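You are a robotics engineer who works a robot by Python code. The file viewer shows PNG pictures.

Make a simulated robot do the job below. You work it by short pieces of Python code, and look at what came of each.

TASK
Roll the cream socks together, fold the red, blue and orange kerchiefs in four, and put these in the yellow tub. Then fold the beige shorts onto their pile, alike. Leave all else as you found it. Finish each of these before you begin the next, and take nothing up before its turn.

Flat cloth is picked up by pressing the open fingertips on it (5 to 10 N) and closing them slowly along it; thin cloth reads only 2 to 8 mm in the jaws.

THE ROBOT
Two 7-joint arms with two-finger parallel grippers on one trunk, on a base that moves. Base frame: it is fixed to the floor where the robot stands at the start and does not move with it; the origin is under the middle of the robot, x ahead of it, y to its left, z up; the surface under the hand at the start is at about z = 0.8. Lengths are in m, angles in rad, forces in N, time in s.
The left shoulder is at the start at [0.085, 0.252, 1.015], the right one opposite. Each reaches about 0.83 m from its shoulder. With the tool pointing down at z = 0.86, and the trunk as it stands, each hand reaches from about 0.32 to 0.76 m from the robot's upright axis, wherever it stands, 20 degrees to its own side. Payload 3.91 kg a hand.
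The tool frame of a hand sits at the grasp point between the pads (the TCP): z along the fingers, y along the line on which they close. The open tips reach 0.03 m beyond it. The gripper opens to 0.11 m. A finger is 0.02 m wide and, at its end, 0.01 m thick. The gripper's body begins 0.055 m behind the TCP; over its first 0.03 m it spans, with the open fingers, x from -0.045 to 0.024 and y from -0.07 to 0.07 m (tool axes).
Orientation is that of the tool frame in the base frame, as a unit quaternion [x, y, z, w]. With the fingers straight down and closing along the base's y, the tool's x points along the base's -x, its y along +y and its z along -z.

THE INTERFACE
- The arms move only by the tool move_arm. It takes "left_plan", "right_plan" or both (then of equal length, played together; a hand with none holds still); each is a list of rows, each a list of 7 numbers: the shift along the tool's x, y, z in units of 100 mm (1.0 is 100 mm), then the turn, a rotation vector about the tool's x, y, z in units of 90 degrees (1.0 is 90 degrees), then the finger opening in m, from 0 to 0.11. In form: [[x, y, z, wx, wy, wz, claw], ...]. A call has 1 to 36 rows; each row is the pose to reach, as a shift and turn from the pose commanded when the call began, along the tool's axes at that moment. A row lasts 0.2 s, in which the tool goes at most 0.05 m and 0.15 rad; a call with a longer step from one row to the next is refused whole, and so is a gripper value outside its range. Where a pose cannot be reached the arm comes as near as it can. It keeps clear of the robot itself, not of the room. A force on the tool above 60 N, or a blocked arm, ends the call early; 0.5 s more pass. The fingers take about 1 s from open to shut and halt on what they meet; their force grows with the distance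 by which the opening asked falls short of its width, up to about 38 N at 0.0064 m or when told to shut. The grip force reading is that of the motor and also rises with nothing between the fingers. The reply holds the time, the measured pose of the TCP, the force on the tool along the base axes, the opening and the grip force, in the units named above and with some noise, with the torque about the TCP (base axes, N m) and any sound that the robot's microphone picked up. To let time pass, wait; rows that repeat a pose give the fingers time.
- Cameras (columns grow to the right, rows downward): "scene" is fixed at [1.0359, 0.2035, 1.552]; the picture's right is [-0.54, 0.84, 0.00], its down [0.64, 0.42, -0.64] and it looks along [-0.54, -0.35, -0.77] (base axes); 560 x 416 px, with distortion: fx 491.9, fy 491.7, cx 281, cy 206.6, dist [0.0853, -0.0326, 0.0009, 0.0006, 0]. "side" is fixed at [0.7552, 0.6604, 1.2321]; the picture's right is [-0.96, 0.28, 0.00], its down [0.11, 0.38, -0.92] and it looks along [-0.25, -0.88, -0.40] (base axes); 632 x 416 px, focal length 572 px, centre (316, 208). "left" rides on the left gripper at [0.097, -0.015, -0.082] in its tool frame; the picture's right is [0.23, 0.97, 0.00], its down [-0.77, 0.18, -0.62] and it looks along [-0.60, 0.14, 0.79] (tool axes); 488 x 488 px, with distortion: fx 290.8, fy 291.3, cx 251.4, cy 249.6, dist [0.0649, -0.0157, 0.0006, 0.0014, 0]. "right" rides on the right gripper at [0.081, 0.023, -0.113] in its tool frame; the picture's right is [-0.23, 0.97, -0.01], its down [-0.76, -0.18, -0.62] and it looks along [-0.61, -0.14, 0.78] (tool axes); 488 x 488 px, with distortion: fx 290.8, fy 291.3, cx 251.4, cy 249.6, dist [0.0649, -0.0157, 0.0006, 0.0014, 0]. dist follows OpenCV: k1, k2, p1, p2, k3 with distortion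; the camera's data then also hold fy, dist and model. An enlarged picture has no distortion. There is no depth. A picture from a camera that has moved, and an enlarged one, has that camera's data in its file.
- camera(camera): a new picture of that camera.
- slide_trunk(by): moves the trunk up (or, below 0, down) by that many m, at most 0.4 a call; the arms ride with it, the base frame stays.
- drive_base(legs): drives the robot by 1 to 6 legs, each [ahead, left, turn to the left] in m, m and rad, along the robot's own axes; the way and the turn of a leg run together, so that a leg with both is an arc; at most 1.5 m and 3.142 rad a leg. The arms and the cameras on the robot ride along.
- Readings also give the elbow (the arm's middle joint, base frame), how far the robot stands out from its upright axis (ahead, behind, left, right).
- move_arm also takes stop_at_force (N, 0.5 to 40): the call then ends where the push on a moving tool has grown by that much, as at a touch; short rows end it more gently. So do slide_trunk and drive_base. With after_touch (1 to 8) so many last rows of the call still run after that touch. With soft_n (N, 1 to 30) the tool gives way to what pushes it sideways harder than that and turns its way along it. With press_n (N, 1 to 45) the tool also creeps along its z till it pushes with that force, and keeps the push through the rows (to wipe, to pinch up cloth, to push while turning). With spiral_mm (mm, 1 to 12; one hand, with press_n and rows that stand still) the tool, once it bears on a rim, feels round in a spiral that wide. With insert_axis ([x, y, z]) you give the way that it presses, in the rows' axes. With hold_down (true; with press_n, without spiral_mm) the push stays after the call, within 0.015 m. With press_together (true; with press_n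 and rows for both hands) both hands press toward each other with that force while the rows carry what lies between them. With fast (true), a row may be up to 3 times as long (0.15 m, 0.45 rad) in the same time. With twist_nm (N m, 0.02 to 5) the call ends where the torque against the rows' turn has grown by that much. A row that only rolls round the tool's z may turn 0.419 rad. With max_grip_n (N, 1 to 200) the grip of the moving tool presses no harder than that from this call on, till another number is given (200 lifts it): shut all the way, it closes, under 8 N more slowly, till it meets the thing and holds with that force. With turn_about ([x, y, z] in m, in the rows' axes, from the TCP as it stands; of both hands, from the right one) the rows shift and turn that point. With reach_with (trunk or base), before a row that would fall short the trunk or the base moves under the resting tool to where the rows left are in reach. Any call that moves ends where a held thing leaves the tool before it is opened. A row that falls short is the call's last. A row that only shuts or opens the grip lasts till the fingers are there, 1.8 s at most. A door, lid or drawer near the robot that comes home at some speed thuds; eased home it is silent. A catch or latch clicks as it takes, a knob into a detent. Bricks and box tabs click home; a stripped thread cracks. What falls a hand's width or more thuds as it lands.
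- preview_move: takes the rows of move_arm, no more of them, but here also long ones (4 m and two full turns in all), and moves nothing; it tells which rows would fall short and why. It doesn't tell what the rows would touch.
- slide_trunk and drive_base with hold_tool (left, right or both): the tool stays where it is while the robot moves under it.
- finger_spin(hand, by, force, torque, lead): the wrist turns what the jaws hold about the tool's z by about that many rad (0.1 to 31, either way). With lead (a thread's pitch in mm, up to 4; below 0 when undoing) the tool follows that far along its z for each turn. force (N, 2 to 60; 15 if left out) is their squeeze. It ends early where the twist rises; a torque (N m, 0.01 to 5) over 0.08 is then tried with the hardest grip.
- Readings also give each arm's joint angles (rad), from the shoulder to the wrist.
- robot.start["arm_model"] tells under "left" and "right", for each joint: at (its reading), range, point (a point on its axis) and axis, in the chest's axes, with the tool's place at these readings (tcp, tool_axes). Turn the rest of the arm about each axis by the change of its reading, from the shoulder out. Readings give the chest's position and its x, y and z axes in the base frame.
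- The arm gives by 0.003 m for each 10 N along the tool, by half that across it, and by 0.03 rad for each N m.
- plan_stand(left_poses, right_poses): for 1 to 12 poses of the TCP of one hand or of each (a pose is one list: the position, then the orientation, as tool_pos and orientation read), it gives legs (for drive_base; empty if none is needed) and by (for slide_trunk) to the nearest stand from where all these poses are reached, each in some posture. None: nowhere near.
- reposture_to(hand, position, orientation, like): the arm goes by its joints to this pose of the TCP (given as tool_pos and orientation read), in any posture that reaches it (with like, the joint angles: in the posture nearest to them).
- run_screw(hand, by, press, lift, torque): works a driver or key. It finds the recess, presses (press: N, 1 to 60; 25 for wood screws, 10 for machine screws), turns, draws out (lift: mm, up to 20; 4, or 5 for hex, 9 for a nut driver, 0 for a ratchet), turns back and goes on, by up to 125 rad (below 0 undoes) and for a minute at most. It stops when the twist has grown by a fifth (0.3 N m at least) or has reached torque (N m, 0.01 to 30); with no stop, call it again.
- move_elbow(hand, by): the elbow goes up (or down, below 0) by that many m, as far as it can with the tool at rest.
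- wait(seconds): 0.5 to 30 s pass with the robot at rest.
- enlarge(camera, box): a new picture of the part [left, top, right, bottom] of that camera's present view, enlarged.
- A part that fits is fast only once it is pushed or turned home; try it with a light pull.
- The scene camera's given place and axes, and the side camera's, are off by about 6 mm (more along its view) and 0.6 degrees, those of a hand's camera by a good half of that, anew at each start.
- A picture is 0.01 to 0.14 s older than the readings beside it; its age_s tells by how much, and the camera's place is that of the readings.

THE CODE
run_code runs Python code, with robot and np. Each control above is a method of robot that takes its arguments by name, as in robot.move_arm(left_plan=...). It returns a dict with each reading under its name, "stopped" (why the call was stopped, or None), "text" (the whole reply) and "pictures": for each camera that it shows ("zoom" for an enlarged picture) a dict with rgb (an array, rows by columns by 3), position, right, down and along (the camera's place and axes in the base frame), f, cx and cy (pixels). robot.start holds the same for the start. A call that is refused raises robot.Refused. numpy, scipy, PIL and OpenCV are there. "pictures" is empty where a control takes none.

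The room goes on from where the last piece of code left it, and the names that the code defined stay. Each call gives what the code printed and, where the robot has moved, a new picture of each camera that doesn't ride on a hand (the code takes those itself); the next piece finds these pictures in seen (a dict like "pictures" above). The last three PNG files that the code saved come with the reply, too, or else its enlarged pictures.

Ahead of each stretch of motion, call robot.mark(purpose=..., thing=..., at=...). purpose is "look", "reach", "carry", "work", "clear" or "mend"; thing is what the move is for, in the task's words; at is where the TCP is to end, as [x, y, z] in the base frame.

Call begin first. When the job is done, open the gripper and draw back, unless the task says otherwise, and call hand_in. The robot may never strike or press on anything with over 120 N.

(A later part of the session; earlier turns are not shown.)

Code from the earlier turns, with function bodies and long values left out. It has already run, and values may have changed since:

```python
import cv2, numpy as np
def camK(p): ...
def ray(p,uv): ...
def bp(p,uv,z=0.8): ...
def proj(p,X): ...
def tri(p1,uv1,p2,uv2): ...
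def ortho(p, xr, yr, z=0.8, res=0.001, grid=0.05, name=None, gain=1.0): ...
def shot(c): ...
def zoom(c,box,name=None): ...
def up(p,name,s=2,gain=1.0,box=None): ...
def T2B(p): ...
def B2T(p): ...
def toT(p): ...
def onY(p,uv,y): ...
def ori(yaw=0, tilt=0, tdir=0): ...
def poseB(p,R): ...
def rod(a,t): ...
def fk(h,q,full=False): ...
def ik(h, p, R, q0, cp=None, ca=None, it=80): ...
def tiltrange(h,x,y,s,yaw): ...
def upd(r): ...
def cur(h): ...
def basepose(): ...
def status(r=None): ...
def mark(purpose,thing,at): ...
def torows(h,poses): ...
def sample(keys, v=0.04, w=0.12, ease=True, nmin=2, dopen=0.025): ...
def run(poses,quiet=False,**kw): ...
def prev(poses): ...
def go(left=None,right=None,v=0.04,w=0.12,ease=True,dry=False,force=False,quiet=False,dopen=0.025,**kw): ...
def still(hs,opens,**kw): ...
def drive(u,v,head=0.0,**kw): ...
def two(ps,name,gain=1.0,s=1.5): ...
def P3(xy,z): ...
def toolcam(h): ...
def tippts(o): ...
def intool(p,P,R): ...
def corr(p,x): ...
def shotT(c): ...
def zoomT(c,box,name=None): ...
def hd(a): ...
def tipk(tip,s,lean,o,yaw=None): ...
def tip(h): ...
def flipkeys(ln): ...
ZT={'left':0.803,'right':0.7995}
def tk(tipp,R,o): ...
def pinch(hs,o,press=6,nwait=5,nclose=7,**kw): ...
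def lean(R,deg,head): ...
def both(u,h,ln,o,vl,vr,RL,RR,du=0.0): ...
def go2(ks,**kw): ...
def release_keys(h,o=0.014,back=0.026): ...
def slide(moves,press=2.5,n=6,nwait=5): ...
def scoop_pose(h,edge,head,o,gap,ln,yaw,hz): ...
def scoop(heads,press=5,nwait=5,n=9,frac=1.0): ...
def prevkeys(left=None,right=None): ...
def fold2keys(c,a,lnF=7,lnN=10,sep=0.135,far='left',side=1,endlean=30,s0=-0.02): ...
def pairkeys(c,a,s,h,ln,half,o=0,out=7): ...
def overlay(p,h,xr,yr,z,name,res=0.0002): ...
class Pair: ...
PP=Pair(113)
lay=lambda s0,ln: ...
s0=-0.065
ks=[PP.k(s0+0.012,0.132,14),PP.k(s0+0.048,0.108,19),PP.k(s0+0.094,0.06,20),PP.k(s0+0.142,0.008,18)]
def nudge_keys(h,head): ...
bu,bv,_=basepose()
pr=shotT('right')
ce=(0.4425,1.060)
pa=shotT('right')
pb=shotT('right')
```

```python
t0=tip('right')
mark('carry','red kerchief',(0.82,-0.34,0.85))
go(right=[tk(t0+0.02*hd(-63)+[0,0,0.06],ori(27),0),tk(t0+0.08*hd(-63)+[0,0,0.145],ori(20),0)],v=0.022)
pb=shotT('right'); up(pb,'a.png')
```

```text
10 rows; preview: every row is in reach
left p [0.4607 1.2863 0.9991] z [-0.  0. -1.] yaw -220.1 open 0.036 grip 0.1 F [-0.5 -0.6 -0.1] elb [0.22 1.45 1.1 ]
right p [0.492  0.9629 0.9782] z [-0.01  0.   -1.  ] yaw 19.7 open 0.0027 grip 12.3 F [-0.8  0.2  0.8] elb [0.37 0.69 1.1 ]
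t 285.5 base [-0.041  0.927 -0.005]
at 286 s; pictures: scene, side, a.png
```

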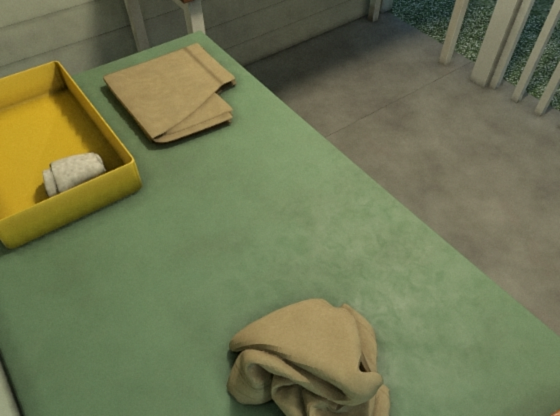

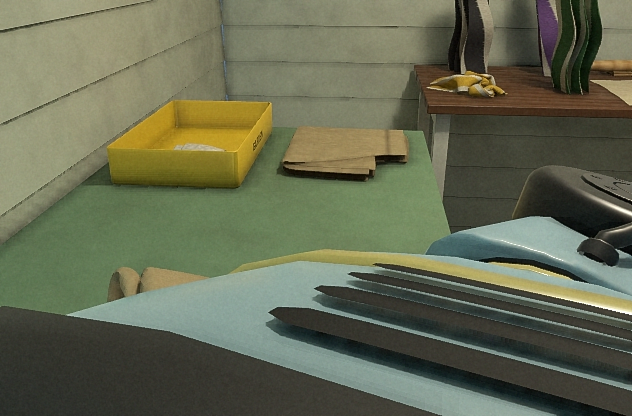

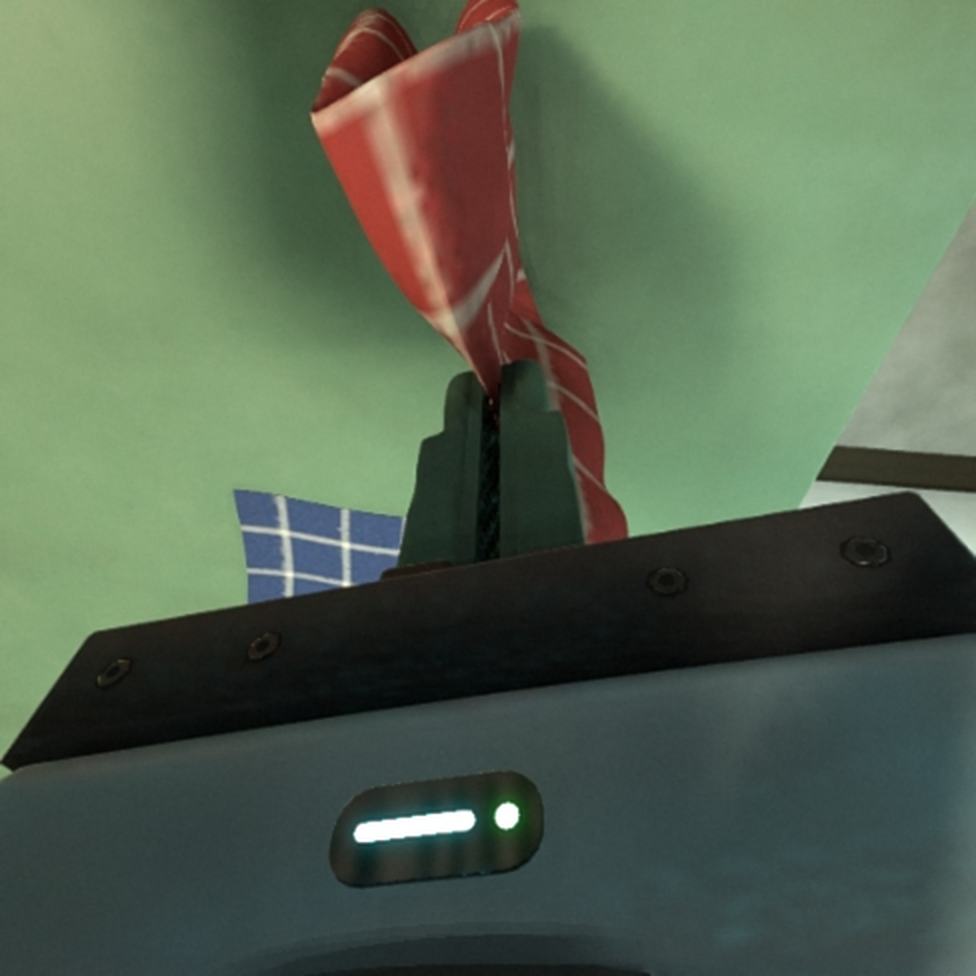

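```python
bu,bv,_=basepose()
go(right=[tk((0.53,0.85,1.03),ori(8),0),tk((bu+0.60,bv-0.27,1.06),ori(0),0)],v=0.035)
drive(0.198,-0.195)
pr=shotT('right'); up(pr,'a.png'); zoomT('side',[110,20,300,190],'b.png'); zoomT('scene',[0,0,170,170],'c.png')
```

```text
12 rows; preview: every row is in reach
left p [0.4606 1.2863 0.9992] z [-0.  0. -1.] yaw -219.9 open 0.036 grip 0.1 F [-0.5 -0.7 -0.2] elb [0.22 1.45 1.1 ]
right p [0.559  0.658  1.0916] z [ 0. -0. -1.] yaw 0.1 open 0.0027 grip 11.7 F [-0.   0.3 -0.3] elb [0.31 0.53 1.15]
t 289.7 base [-0.041  0.927 -0.005]
left p [0.6949 0.1852 0.9993] z [-0.  0. -1.] yaw -218.3 open 0.036 grip 0.1 F [-0.5 -0.6  0.1] elb [0.45 0.34 1.1 ]
right p [ 0.8119 -0.4397  1.0914] z [ 0.   -0.01 -1.  ] yaw 1.8 open 0.0027 grip 11.9 F [-0.1  0.2 -0.6] elb [ 0.57 -0.58  1.15]
t 300.1 base [ 0.211 -0.196  0.024]
at 301 s; pictures: scene, side, a.png, b.png, c.png
```

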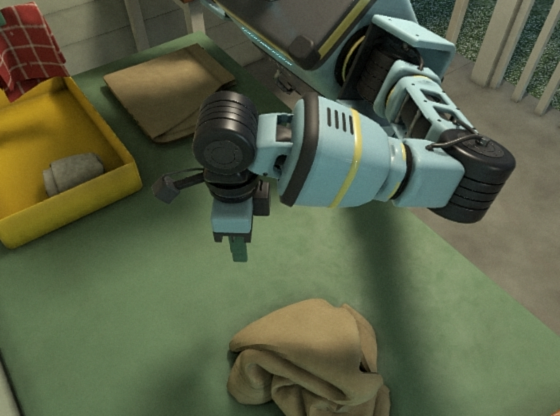

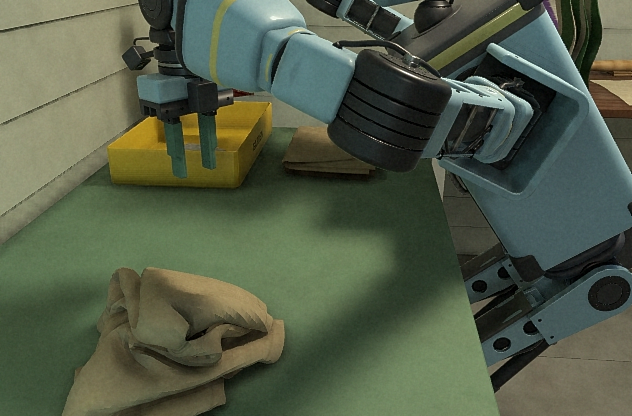

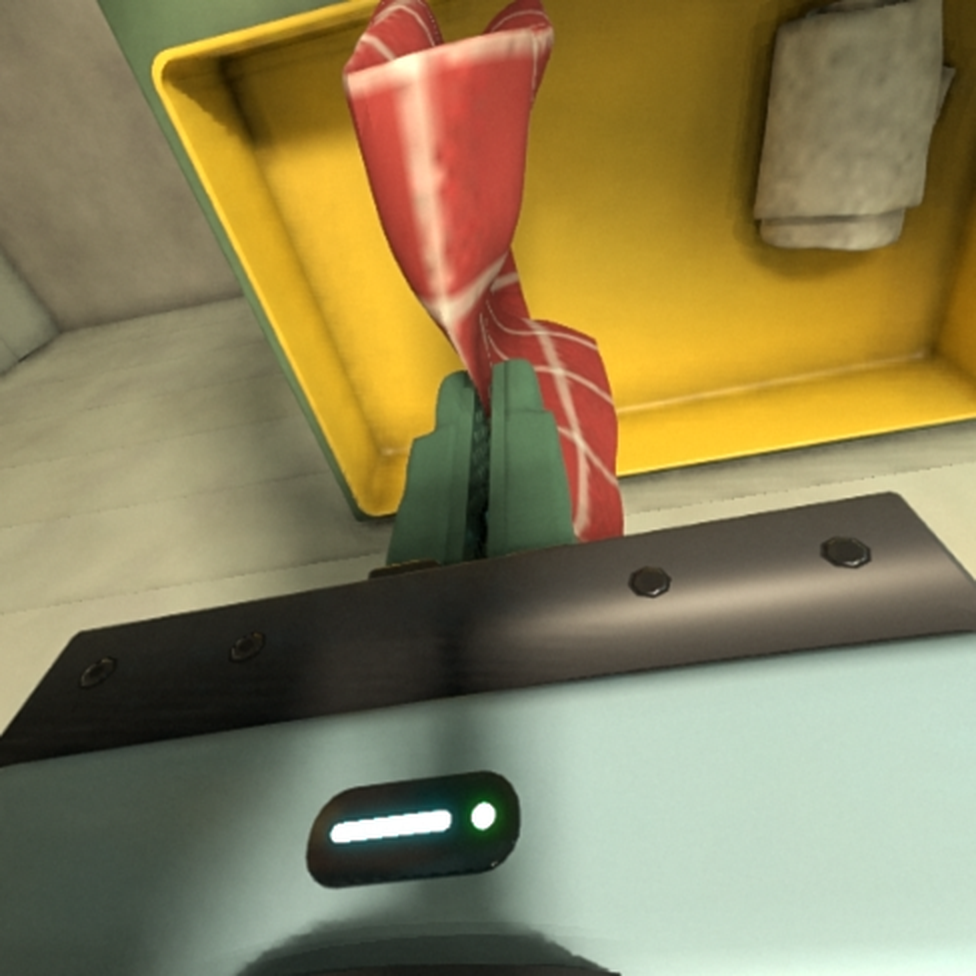

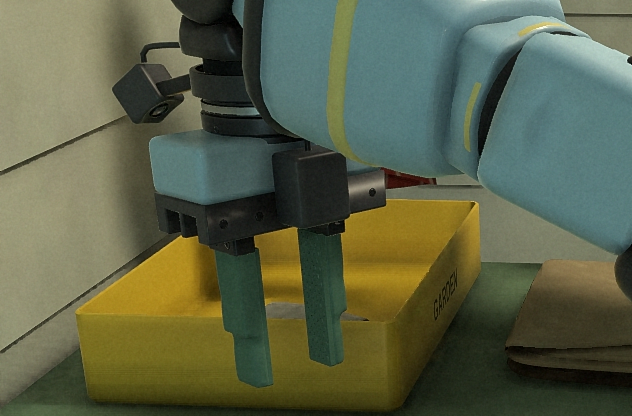

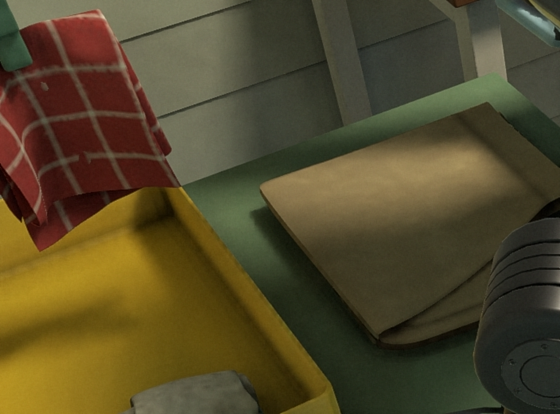

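```python
print('floor corners',bp(pr,[(111,30),(194,227),(468,177)],0.805).round(3),'rim',bp(pr,[(77,33),(181,258)],0.882).round(3),'roll',bp(pr,[(378,105),(390,15)],0.83).round(3))
def tubkeys(u,v0,zf,trav=0.155,ln=22):
    L=lambda dv,h,l:tk((u,v0+dv,zf+h),ori(0,-l,90),0)
    return [L(0,0.19,0),L(0.002,0.158,3),L(0.024,0.132,12),L(0.062,0.10,17),L(0.108,0.055,20),L(trav,0.012,ln)]
go(right=tubkeys(0.848,-0.495,0.805),v=[0.025,0.02,0.016,0.016,0.016,0.016])
pr=shotT('right'); up(pr,'a.png'); zoomT('scene',[0,50,150,200],'c.png')
```

```text
floor corners [[ 0.727 -0.573  0.805]
 [ 0.987 -0.569  0.805]
 [ 0.983 -0.156  0.805]] rim [[ 0.725 -0.574  0.882]
 [ 0.987 -0.576  0.882]] roll [[ 0.85  -0.295  0.83 ]
 [ 0.771 -0.291  0.83 ]]
21 rows; preview: every row is in reach
left p [0.6953 0.1852 0.9991] z [-0.  0. -1.] yaw -218.3 open 0.036 grip 0.1 F [-0.8 -1.1 -0.1] elb [0.45 0.34 1.09]
right p [ 0.848  -0.3283  0.8443] z [ 0.   -0.38 -0.93] yaw -0.1 open 0.0025 grip 11.8 F [ 0.3 -0.5  0.1] elb [ 0.63 -0.47  1.05]
t 305.2 base [ 0.211 -0.196  0.024]
at 305 s; pictures: scene, side, a.png, c.png
```

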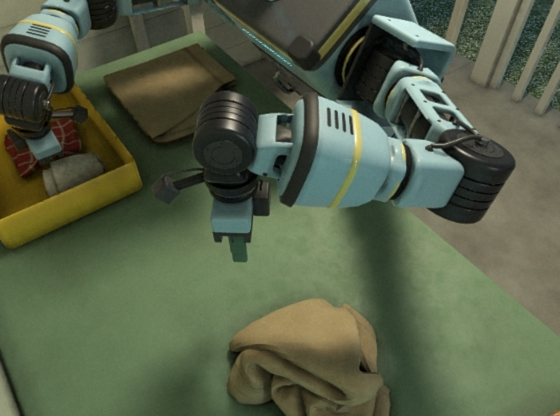

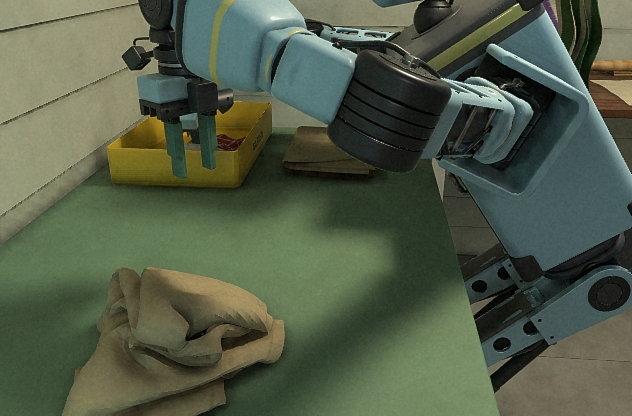

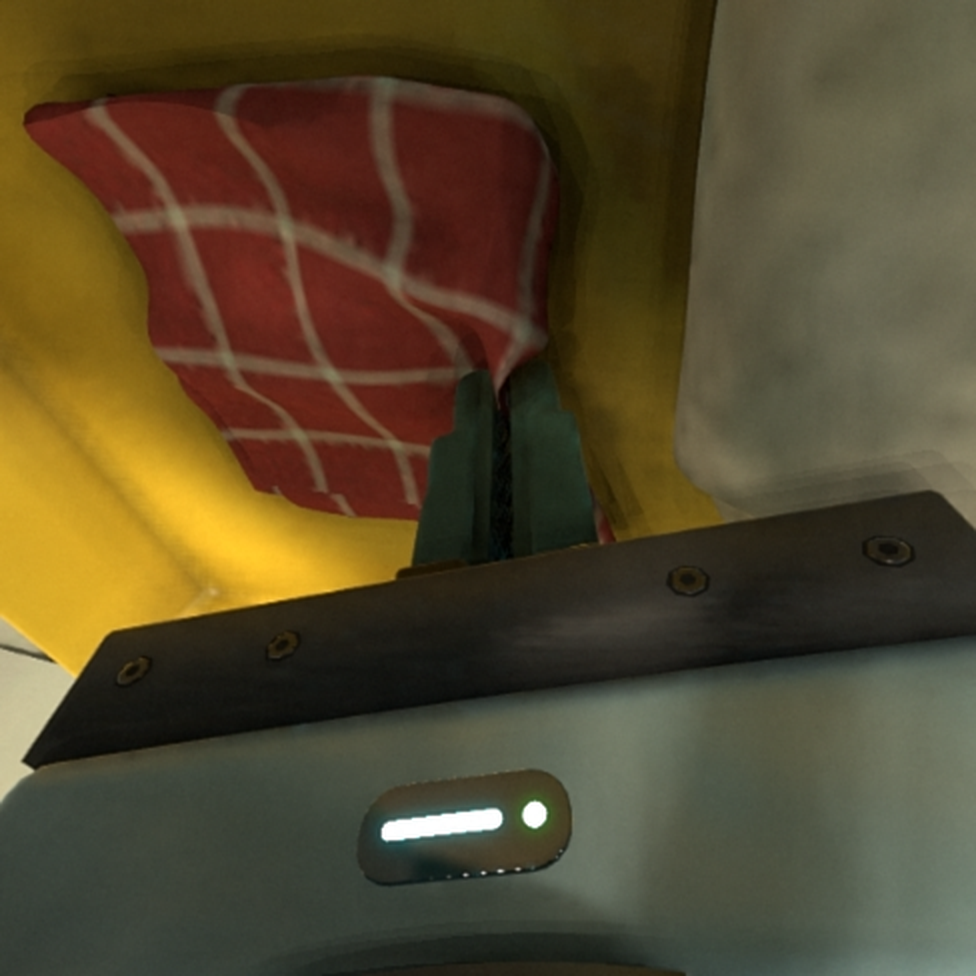

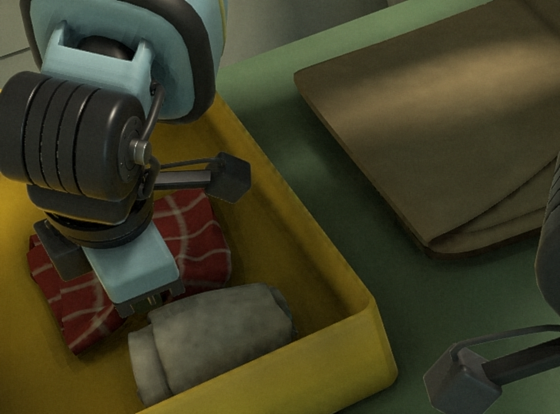

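```python
t0=tip('right'); bu,bv,_=basepose()
mark('clear','red kerchief',(0.80,-0.38,1.0))
go(right=[tk(t0+[0,0.005,0.008],ori(0,-17,90),0.026),tk(t0+[0,0.013,0.036],ori(0,-10,90),0.03),tk((0.85,-0.36,0.96),ori(0),0.036)],v=[0.005,0.012,0.035],dopen=0.01)
pr=shotT('right'); up(pr,'a.png'); ortho(pr,(0.70,1.0),(-0.60,-0.2),z=0.812,res=0.0004,grid=0.02,name='b.png',gain=1.1); zoomT('scene',[0,80,130,200],'c.png')
```

```text
10 rows; preview: every row is in reach
left p [0.6953 0.1854 0.999 ] z [-0.  0. -1.] yaw -218.3 open 0.036 grip 0.1 F [-0.6 -0.6  0.1] elb [0.45 0.34 1.09]
right p [ 0.8506 -0.3609  0.9904] z [-0.  0. -1.] yaw 0.2 open 0.0355 grip 0.1 F [-0.1  0.2 -0.2] elb [ 0.61 -0.53  1.1 ]
t 307.7 base [ 0.211 -0.196  0.024]
at 308 s; pictures: scene, side, a.png, b.png, c.png
```

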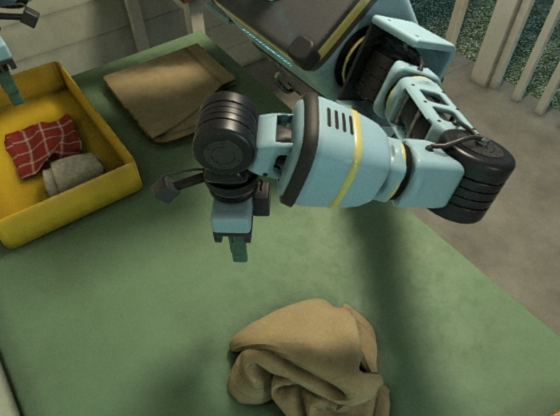

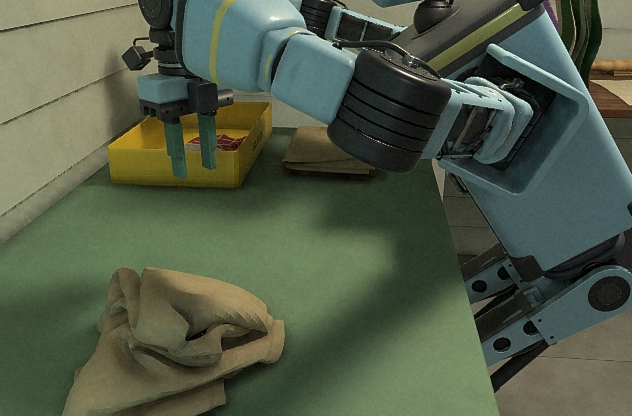

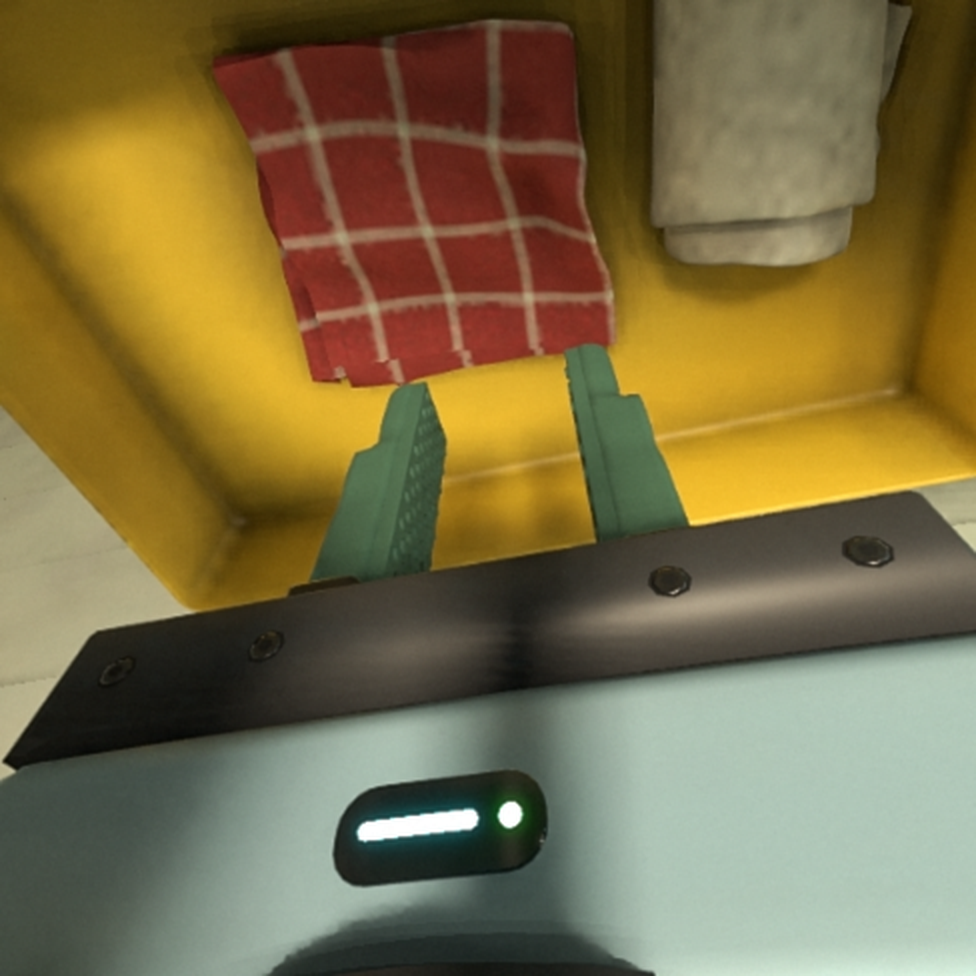

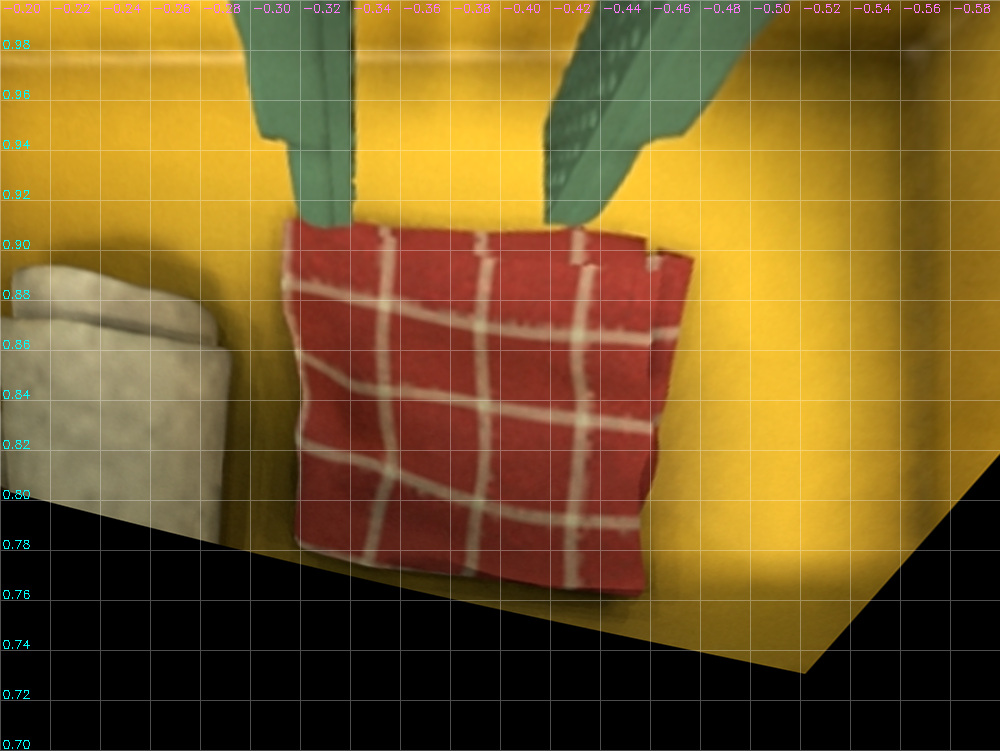

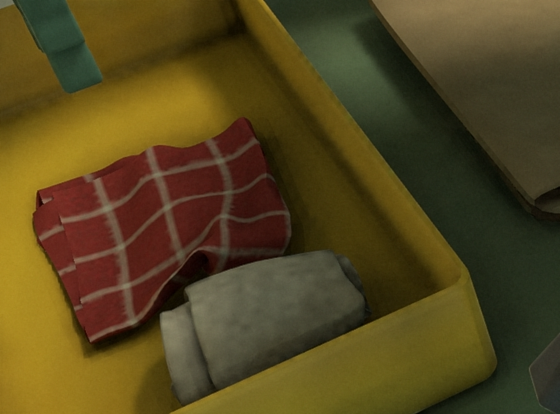

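```python
zs=zoomT('scene',[0,105,95,185],'a.png'); zr=zoomT('right',[90,0,330,210],'b.png')
```

```text
at 308 s; pictures: a.png, b.png
```

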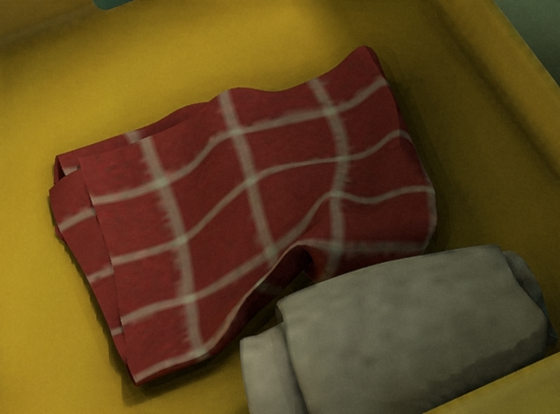

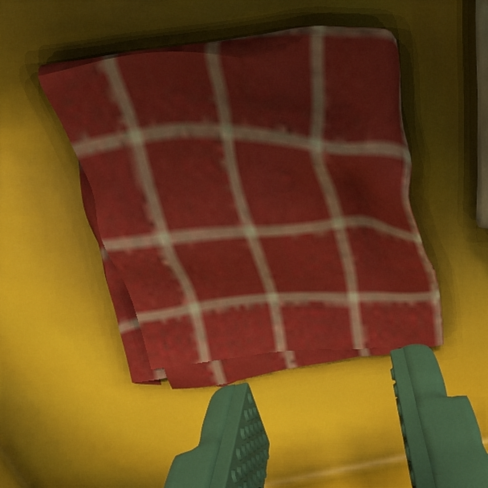

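```python
A=[(163,181),(238,133),(333,111),(180,239),(251,180),(341,158),(189,298),(268,251),(334,197),(139,379),(303,243),(366,46)]
B=[(194,309),(162,238),(135,136),(273,299),(250,231),(226,131),(352,298),(339,221),(316,146),(441,345),(412,205),(40,68)]
for x,y in zip(A,B):
    X,e_=tri(zs,x,zr,y); print(X.round(3),round(e_,3))
```

```text
[ 0.868 -0.434  0.799] 0.006
[ 0.831 -0.435  0.806] 0.004
[ 0.792 -0.432  0.8  ] 0.003
[ 0.873 -0.393  0.798] 0.004
[ 0.837 -0.393  0.813] 0.003
[ 0.799 -0.392  0.806] 0.0
[ 0.881 -0.354  0.8  ] 0.004
[ 0.844 -0.353  0.806] 0.001
[ 0.812 -0.356  0.817] 0.001
[ 0.913 -0.313  0.806] 0.006
[ 0.836 -0.32   0.831] 0.007
[ 0.763 -0.457  0.806] 0.001
at 308 s; pictures: none, as the robot has not moved
```

```python
mark('work','red kerchief',(0.837,-0.36,0.842))
go(right=[tk((0.838,-0.358,0.86),ori(0),0.05),tk((0.838,-0.358,0.812),ori(0),0.05)],v=[0.035,0.012])
pa=shotT('right')
mark('clear','red kerchief',(0.80,-0.36,1.0))
go(right=[tk((0.84,-0.358,0.87),ori(0),0.05),tk((0.85,-0.36,0.96),ori(0),0.036)],v=[0.025,0.04],quiet=True)
pr=shotT('right'); two([pa,pr],'a.png',s=1.5); ortho(pr,(0.70,1.0),(-0.60,-0.2),z=0.812,res=0.0004,grid=0.02,name='b.png',gain=1.1); zoomT('scene',[0,105,95,185],'c.png')
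```

```text
9 rows; preview: every row is in reach
left p [0.6952 0.1853 0.9991] z [-0.  0. -1.] yaw -218.3 open 0.036 grip 0.0 F [-0.5 -0.5 -0.1] elb [0.45 0.34 1.1 ]
right p [ 0.8386 -0.3571  0.8424] z [-0. -0. -1.] yaw -0.3 open 0.0495 grip 0.1 F [-0.2  0.5  0.2] elb [ 0.61 -0.56  1.03]
t 309.8 base [ 0.211 -0.196  0.024]
7 rows; preview: every row is in reach
at 312 s; pictures: scene, side, a.png, b.png, c.png
```

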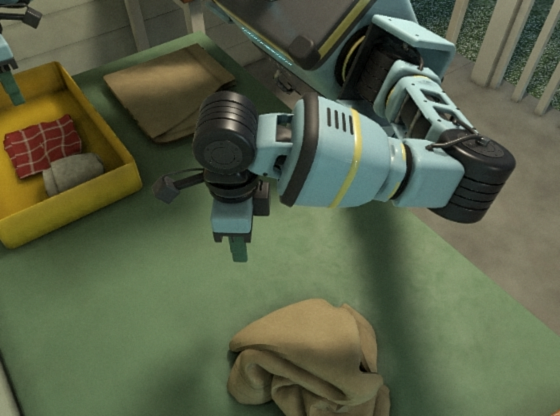

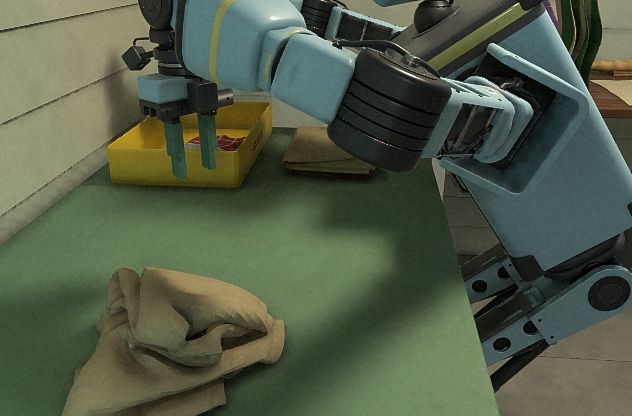

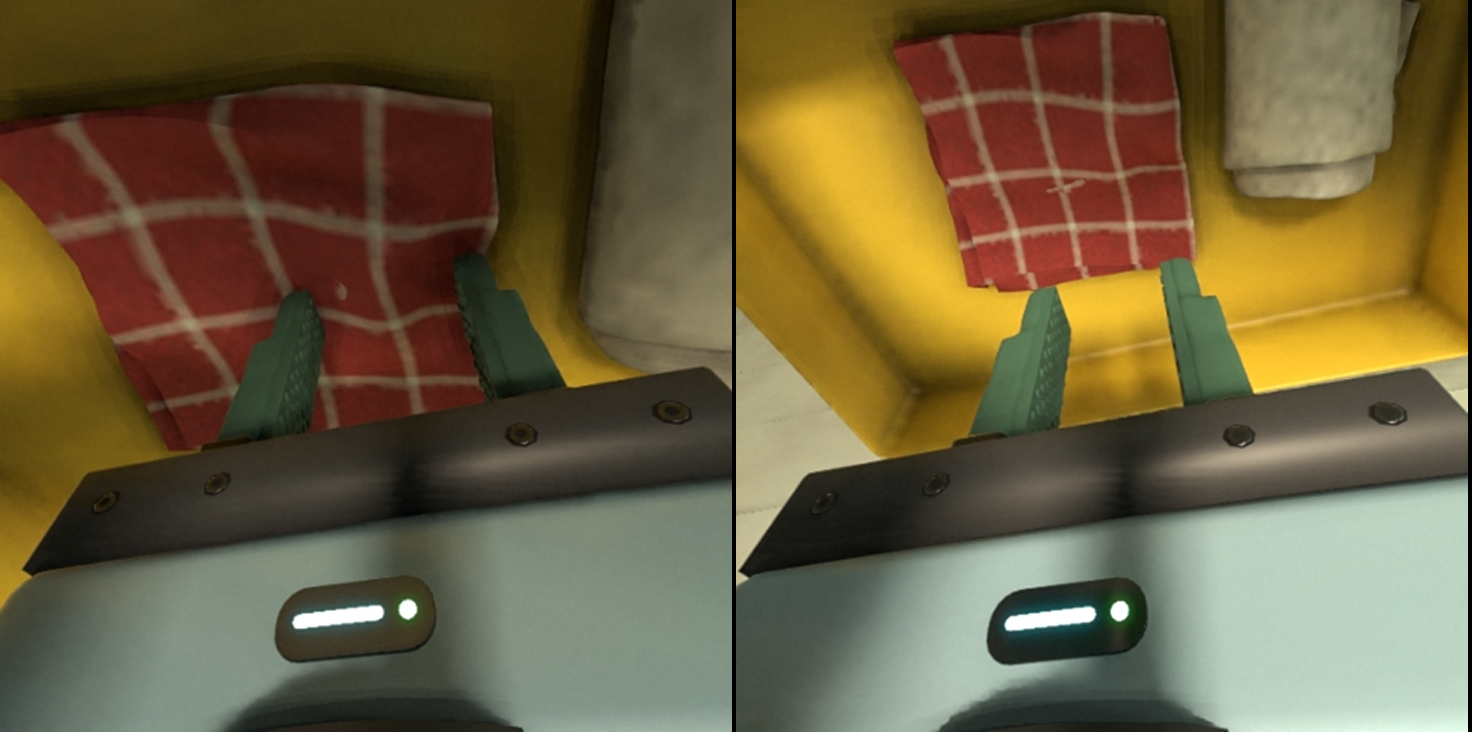

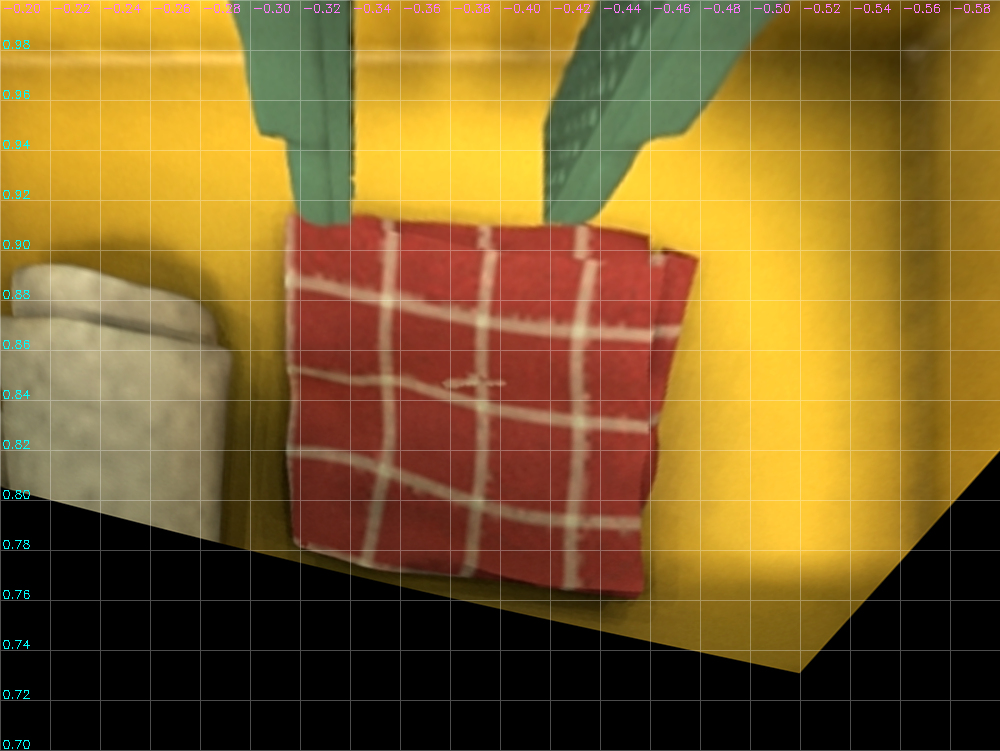

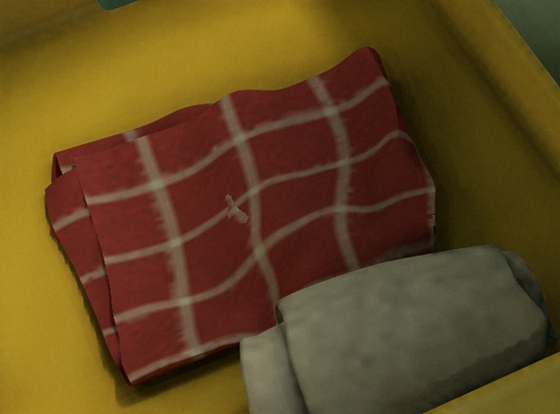

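```python
def rel(x,y,z):
    bu,bv,a_=basepose(); return np.array([bu+x*np.cos(a_)-y*np.sin(a_),bv+x*np.sin(a_)+y*np.cos(a_),z])
mark('reach','blue kerchief',(0.82,1.075,0.835))
go(left=[(rel(0.635,0.115,1.02),ori(91),0.036)],right=[(rel(0.635,-0.17,1.02),ori(-89),0.036)],v=0.04,w=0.14,quiet=True)
drive(0.135,0.885)
pl=shotT('left'); pr=shotT('right'); two([pl,pr],'a.png',s=1.5)
ortho(pl,(0.62,1.02),(0.76,1.18),z=0.803,res=0.0005,grid=0.02,name='b.png',gain=1.3)
ortho(pr,(0.62,1.02),(0.76,1.18),z=0.800,res=0.0005,grid=0.02,name='c.png',gain=1.1)
```

```text
13 rows; preview: every row is in reach
left p [0.7664 0.948  1.0198] z [-0.  0. -1.] yaw 89.8 open 0.036 grip 0.0 F [-0.7 -0.2  0.1] elb [0.52 1.12 1.13]
right p [0.7678 0.6633 1.0194] z [-0.   -0.01 -1.  ] yaw -89.8 open 0.0357 grip 0.0 F [ 4.8  0.2 -3.6] elb [0.52 0.5  1.12]
t 324.1 base [0.125 0.836 0.007]
at 324 s; pictures: scene, side, a.png, b.png, c.png
```

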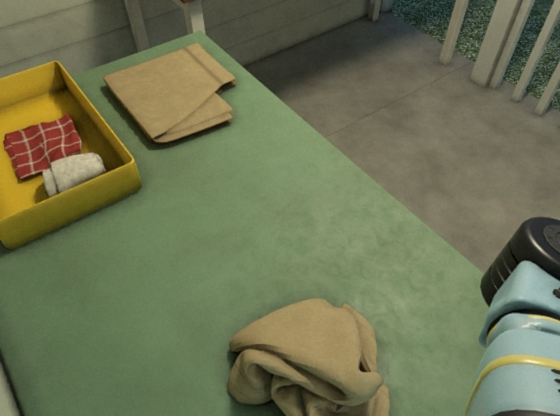

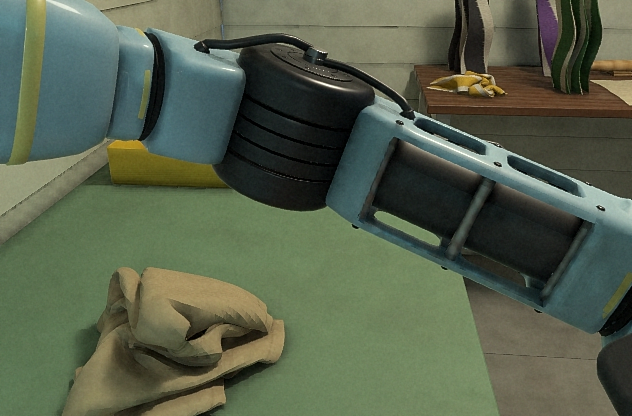

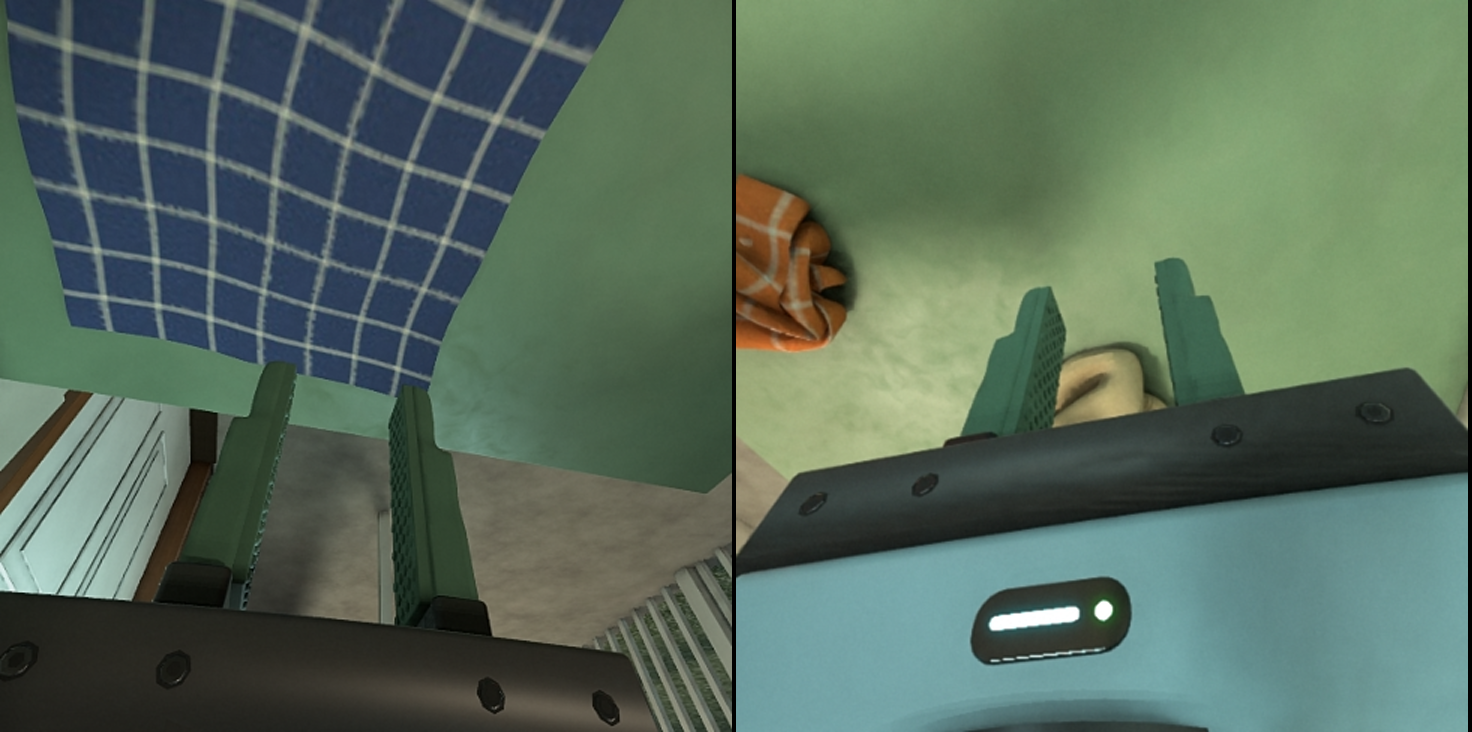

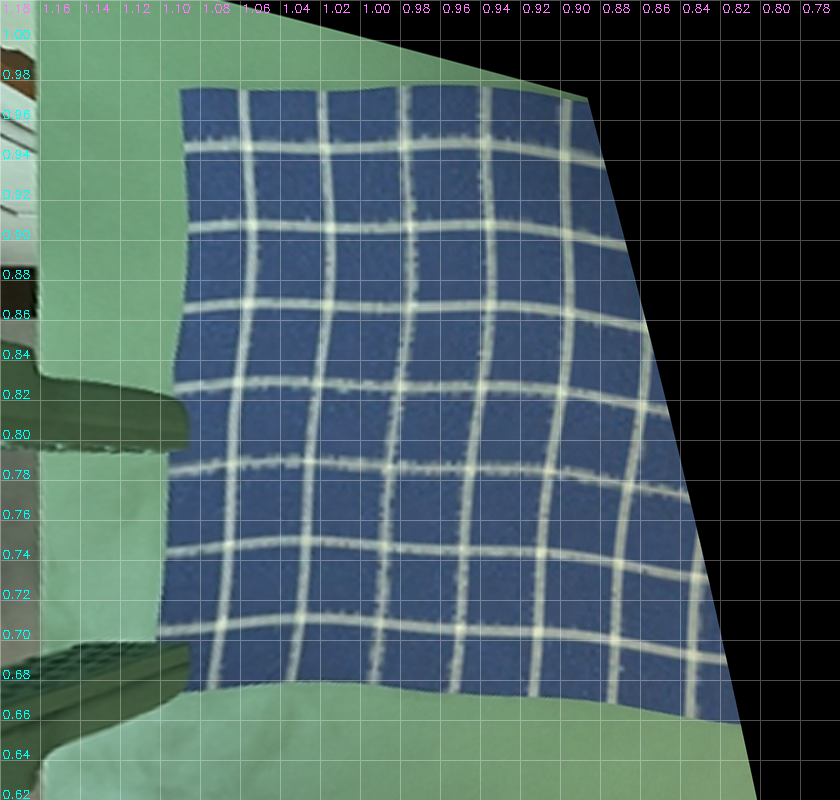

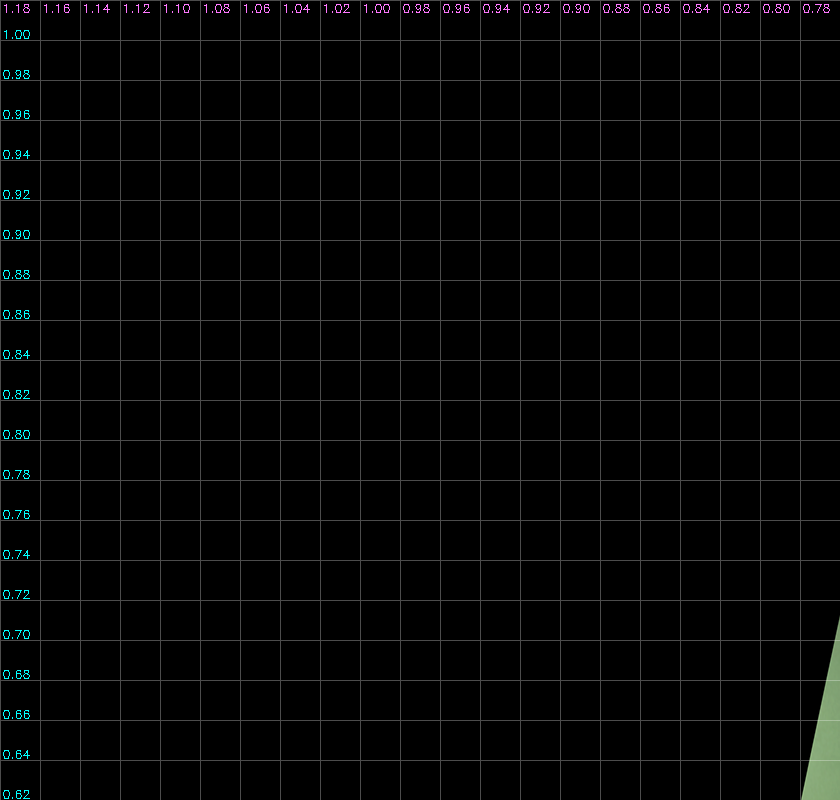

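```python
def pairkeys(c,a,s,h,ln,half,o=0,out=7):
    d=hd(a); e=hd(a+90); c=P3(c,0)
    return (tk(P3(c+s*d+half*e,ZT['left']+0.002+h),lean(ori(a+90,out,a-90),ln,a),o),tk(P3(c+s*d-half*e,ZT['right']+h),lean(ori(a-90,out,a+90),ln,a),o))
c0=(0.8205,0.945); a0=-4.2; half=0.1165
def fold1away(c,a,ln): return [pairkeys(c0,a0,-0.02,0.06,0,half),pairkeys(c,a,-0.085,0.152,0,half),pairkeys(c,a,-0.065,0.128,-4,half),pairkeys(c,a,0.0,0.068,-ln/2,half),pairkeys(c,a,0.063,0.012,-ln,half)]
for c,ln in[((0.645,0.87),25),((0.62,0.885),25),((0.62,0.885),18)]:
    go2([pairkeys(c0,a0,-0.01,0.06,0,half,0.036),pairkeys(c0,a0,0,0.0,0,half,0.036)]+fold1away(c,20,ln),dry=True)
```

```text
27 rows; preview: right hand would fall short: row 27 (row 27: the arm is stretched; short by 0.014 m and 0.035 rad; no clear posture reaches the last pose from here; it does with the base 0.1 m ahead and 0.0 to the left; it does with the tool turned by [0.314, -0.367, -0.192] rad about the base axes; with reach_with the robot looks for a place from which the rows are in reach)
27 rows; preview: every row is in reach
27 rows; preview: every row is in reach
at 324 s; pictures: scene, side
```

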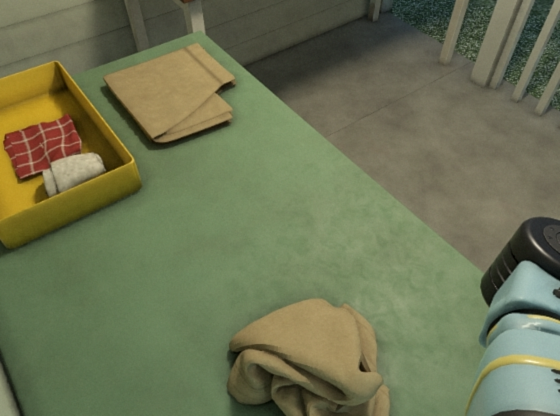

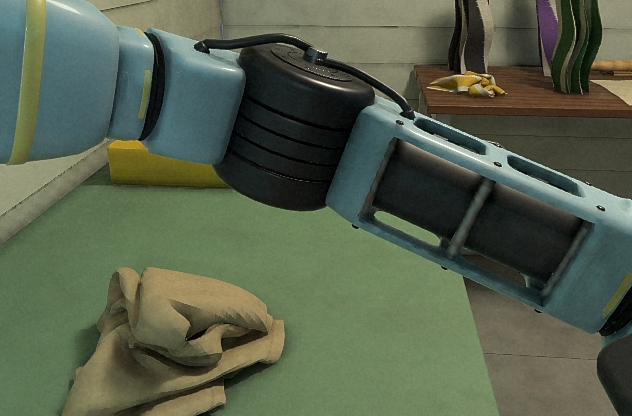

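```python
go2([pairkeys(c0,a0,-0.006,0.055,0,half,0.036),pairkeys(c0,a0,0,0.009,0,half,0.036)],v=[0.04,0.02],quiet=True)
pa=shotT('left'); pb=shotT('right')
overlay(pa,'left',(0.77,0.89),(1.0,1.12),0.804,'b.png'); overlay(pb,'right',(0.75,0.87),(0.78,0.90),0.800,'c.png'); two([pa,pb],'a.png',s=1.4)
```

```text
11 rows; preview: every row is in reach
at 327 s; pictures: scene, side, b.png, c.png, a.png
```

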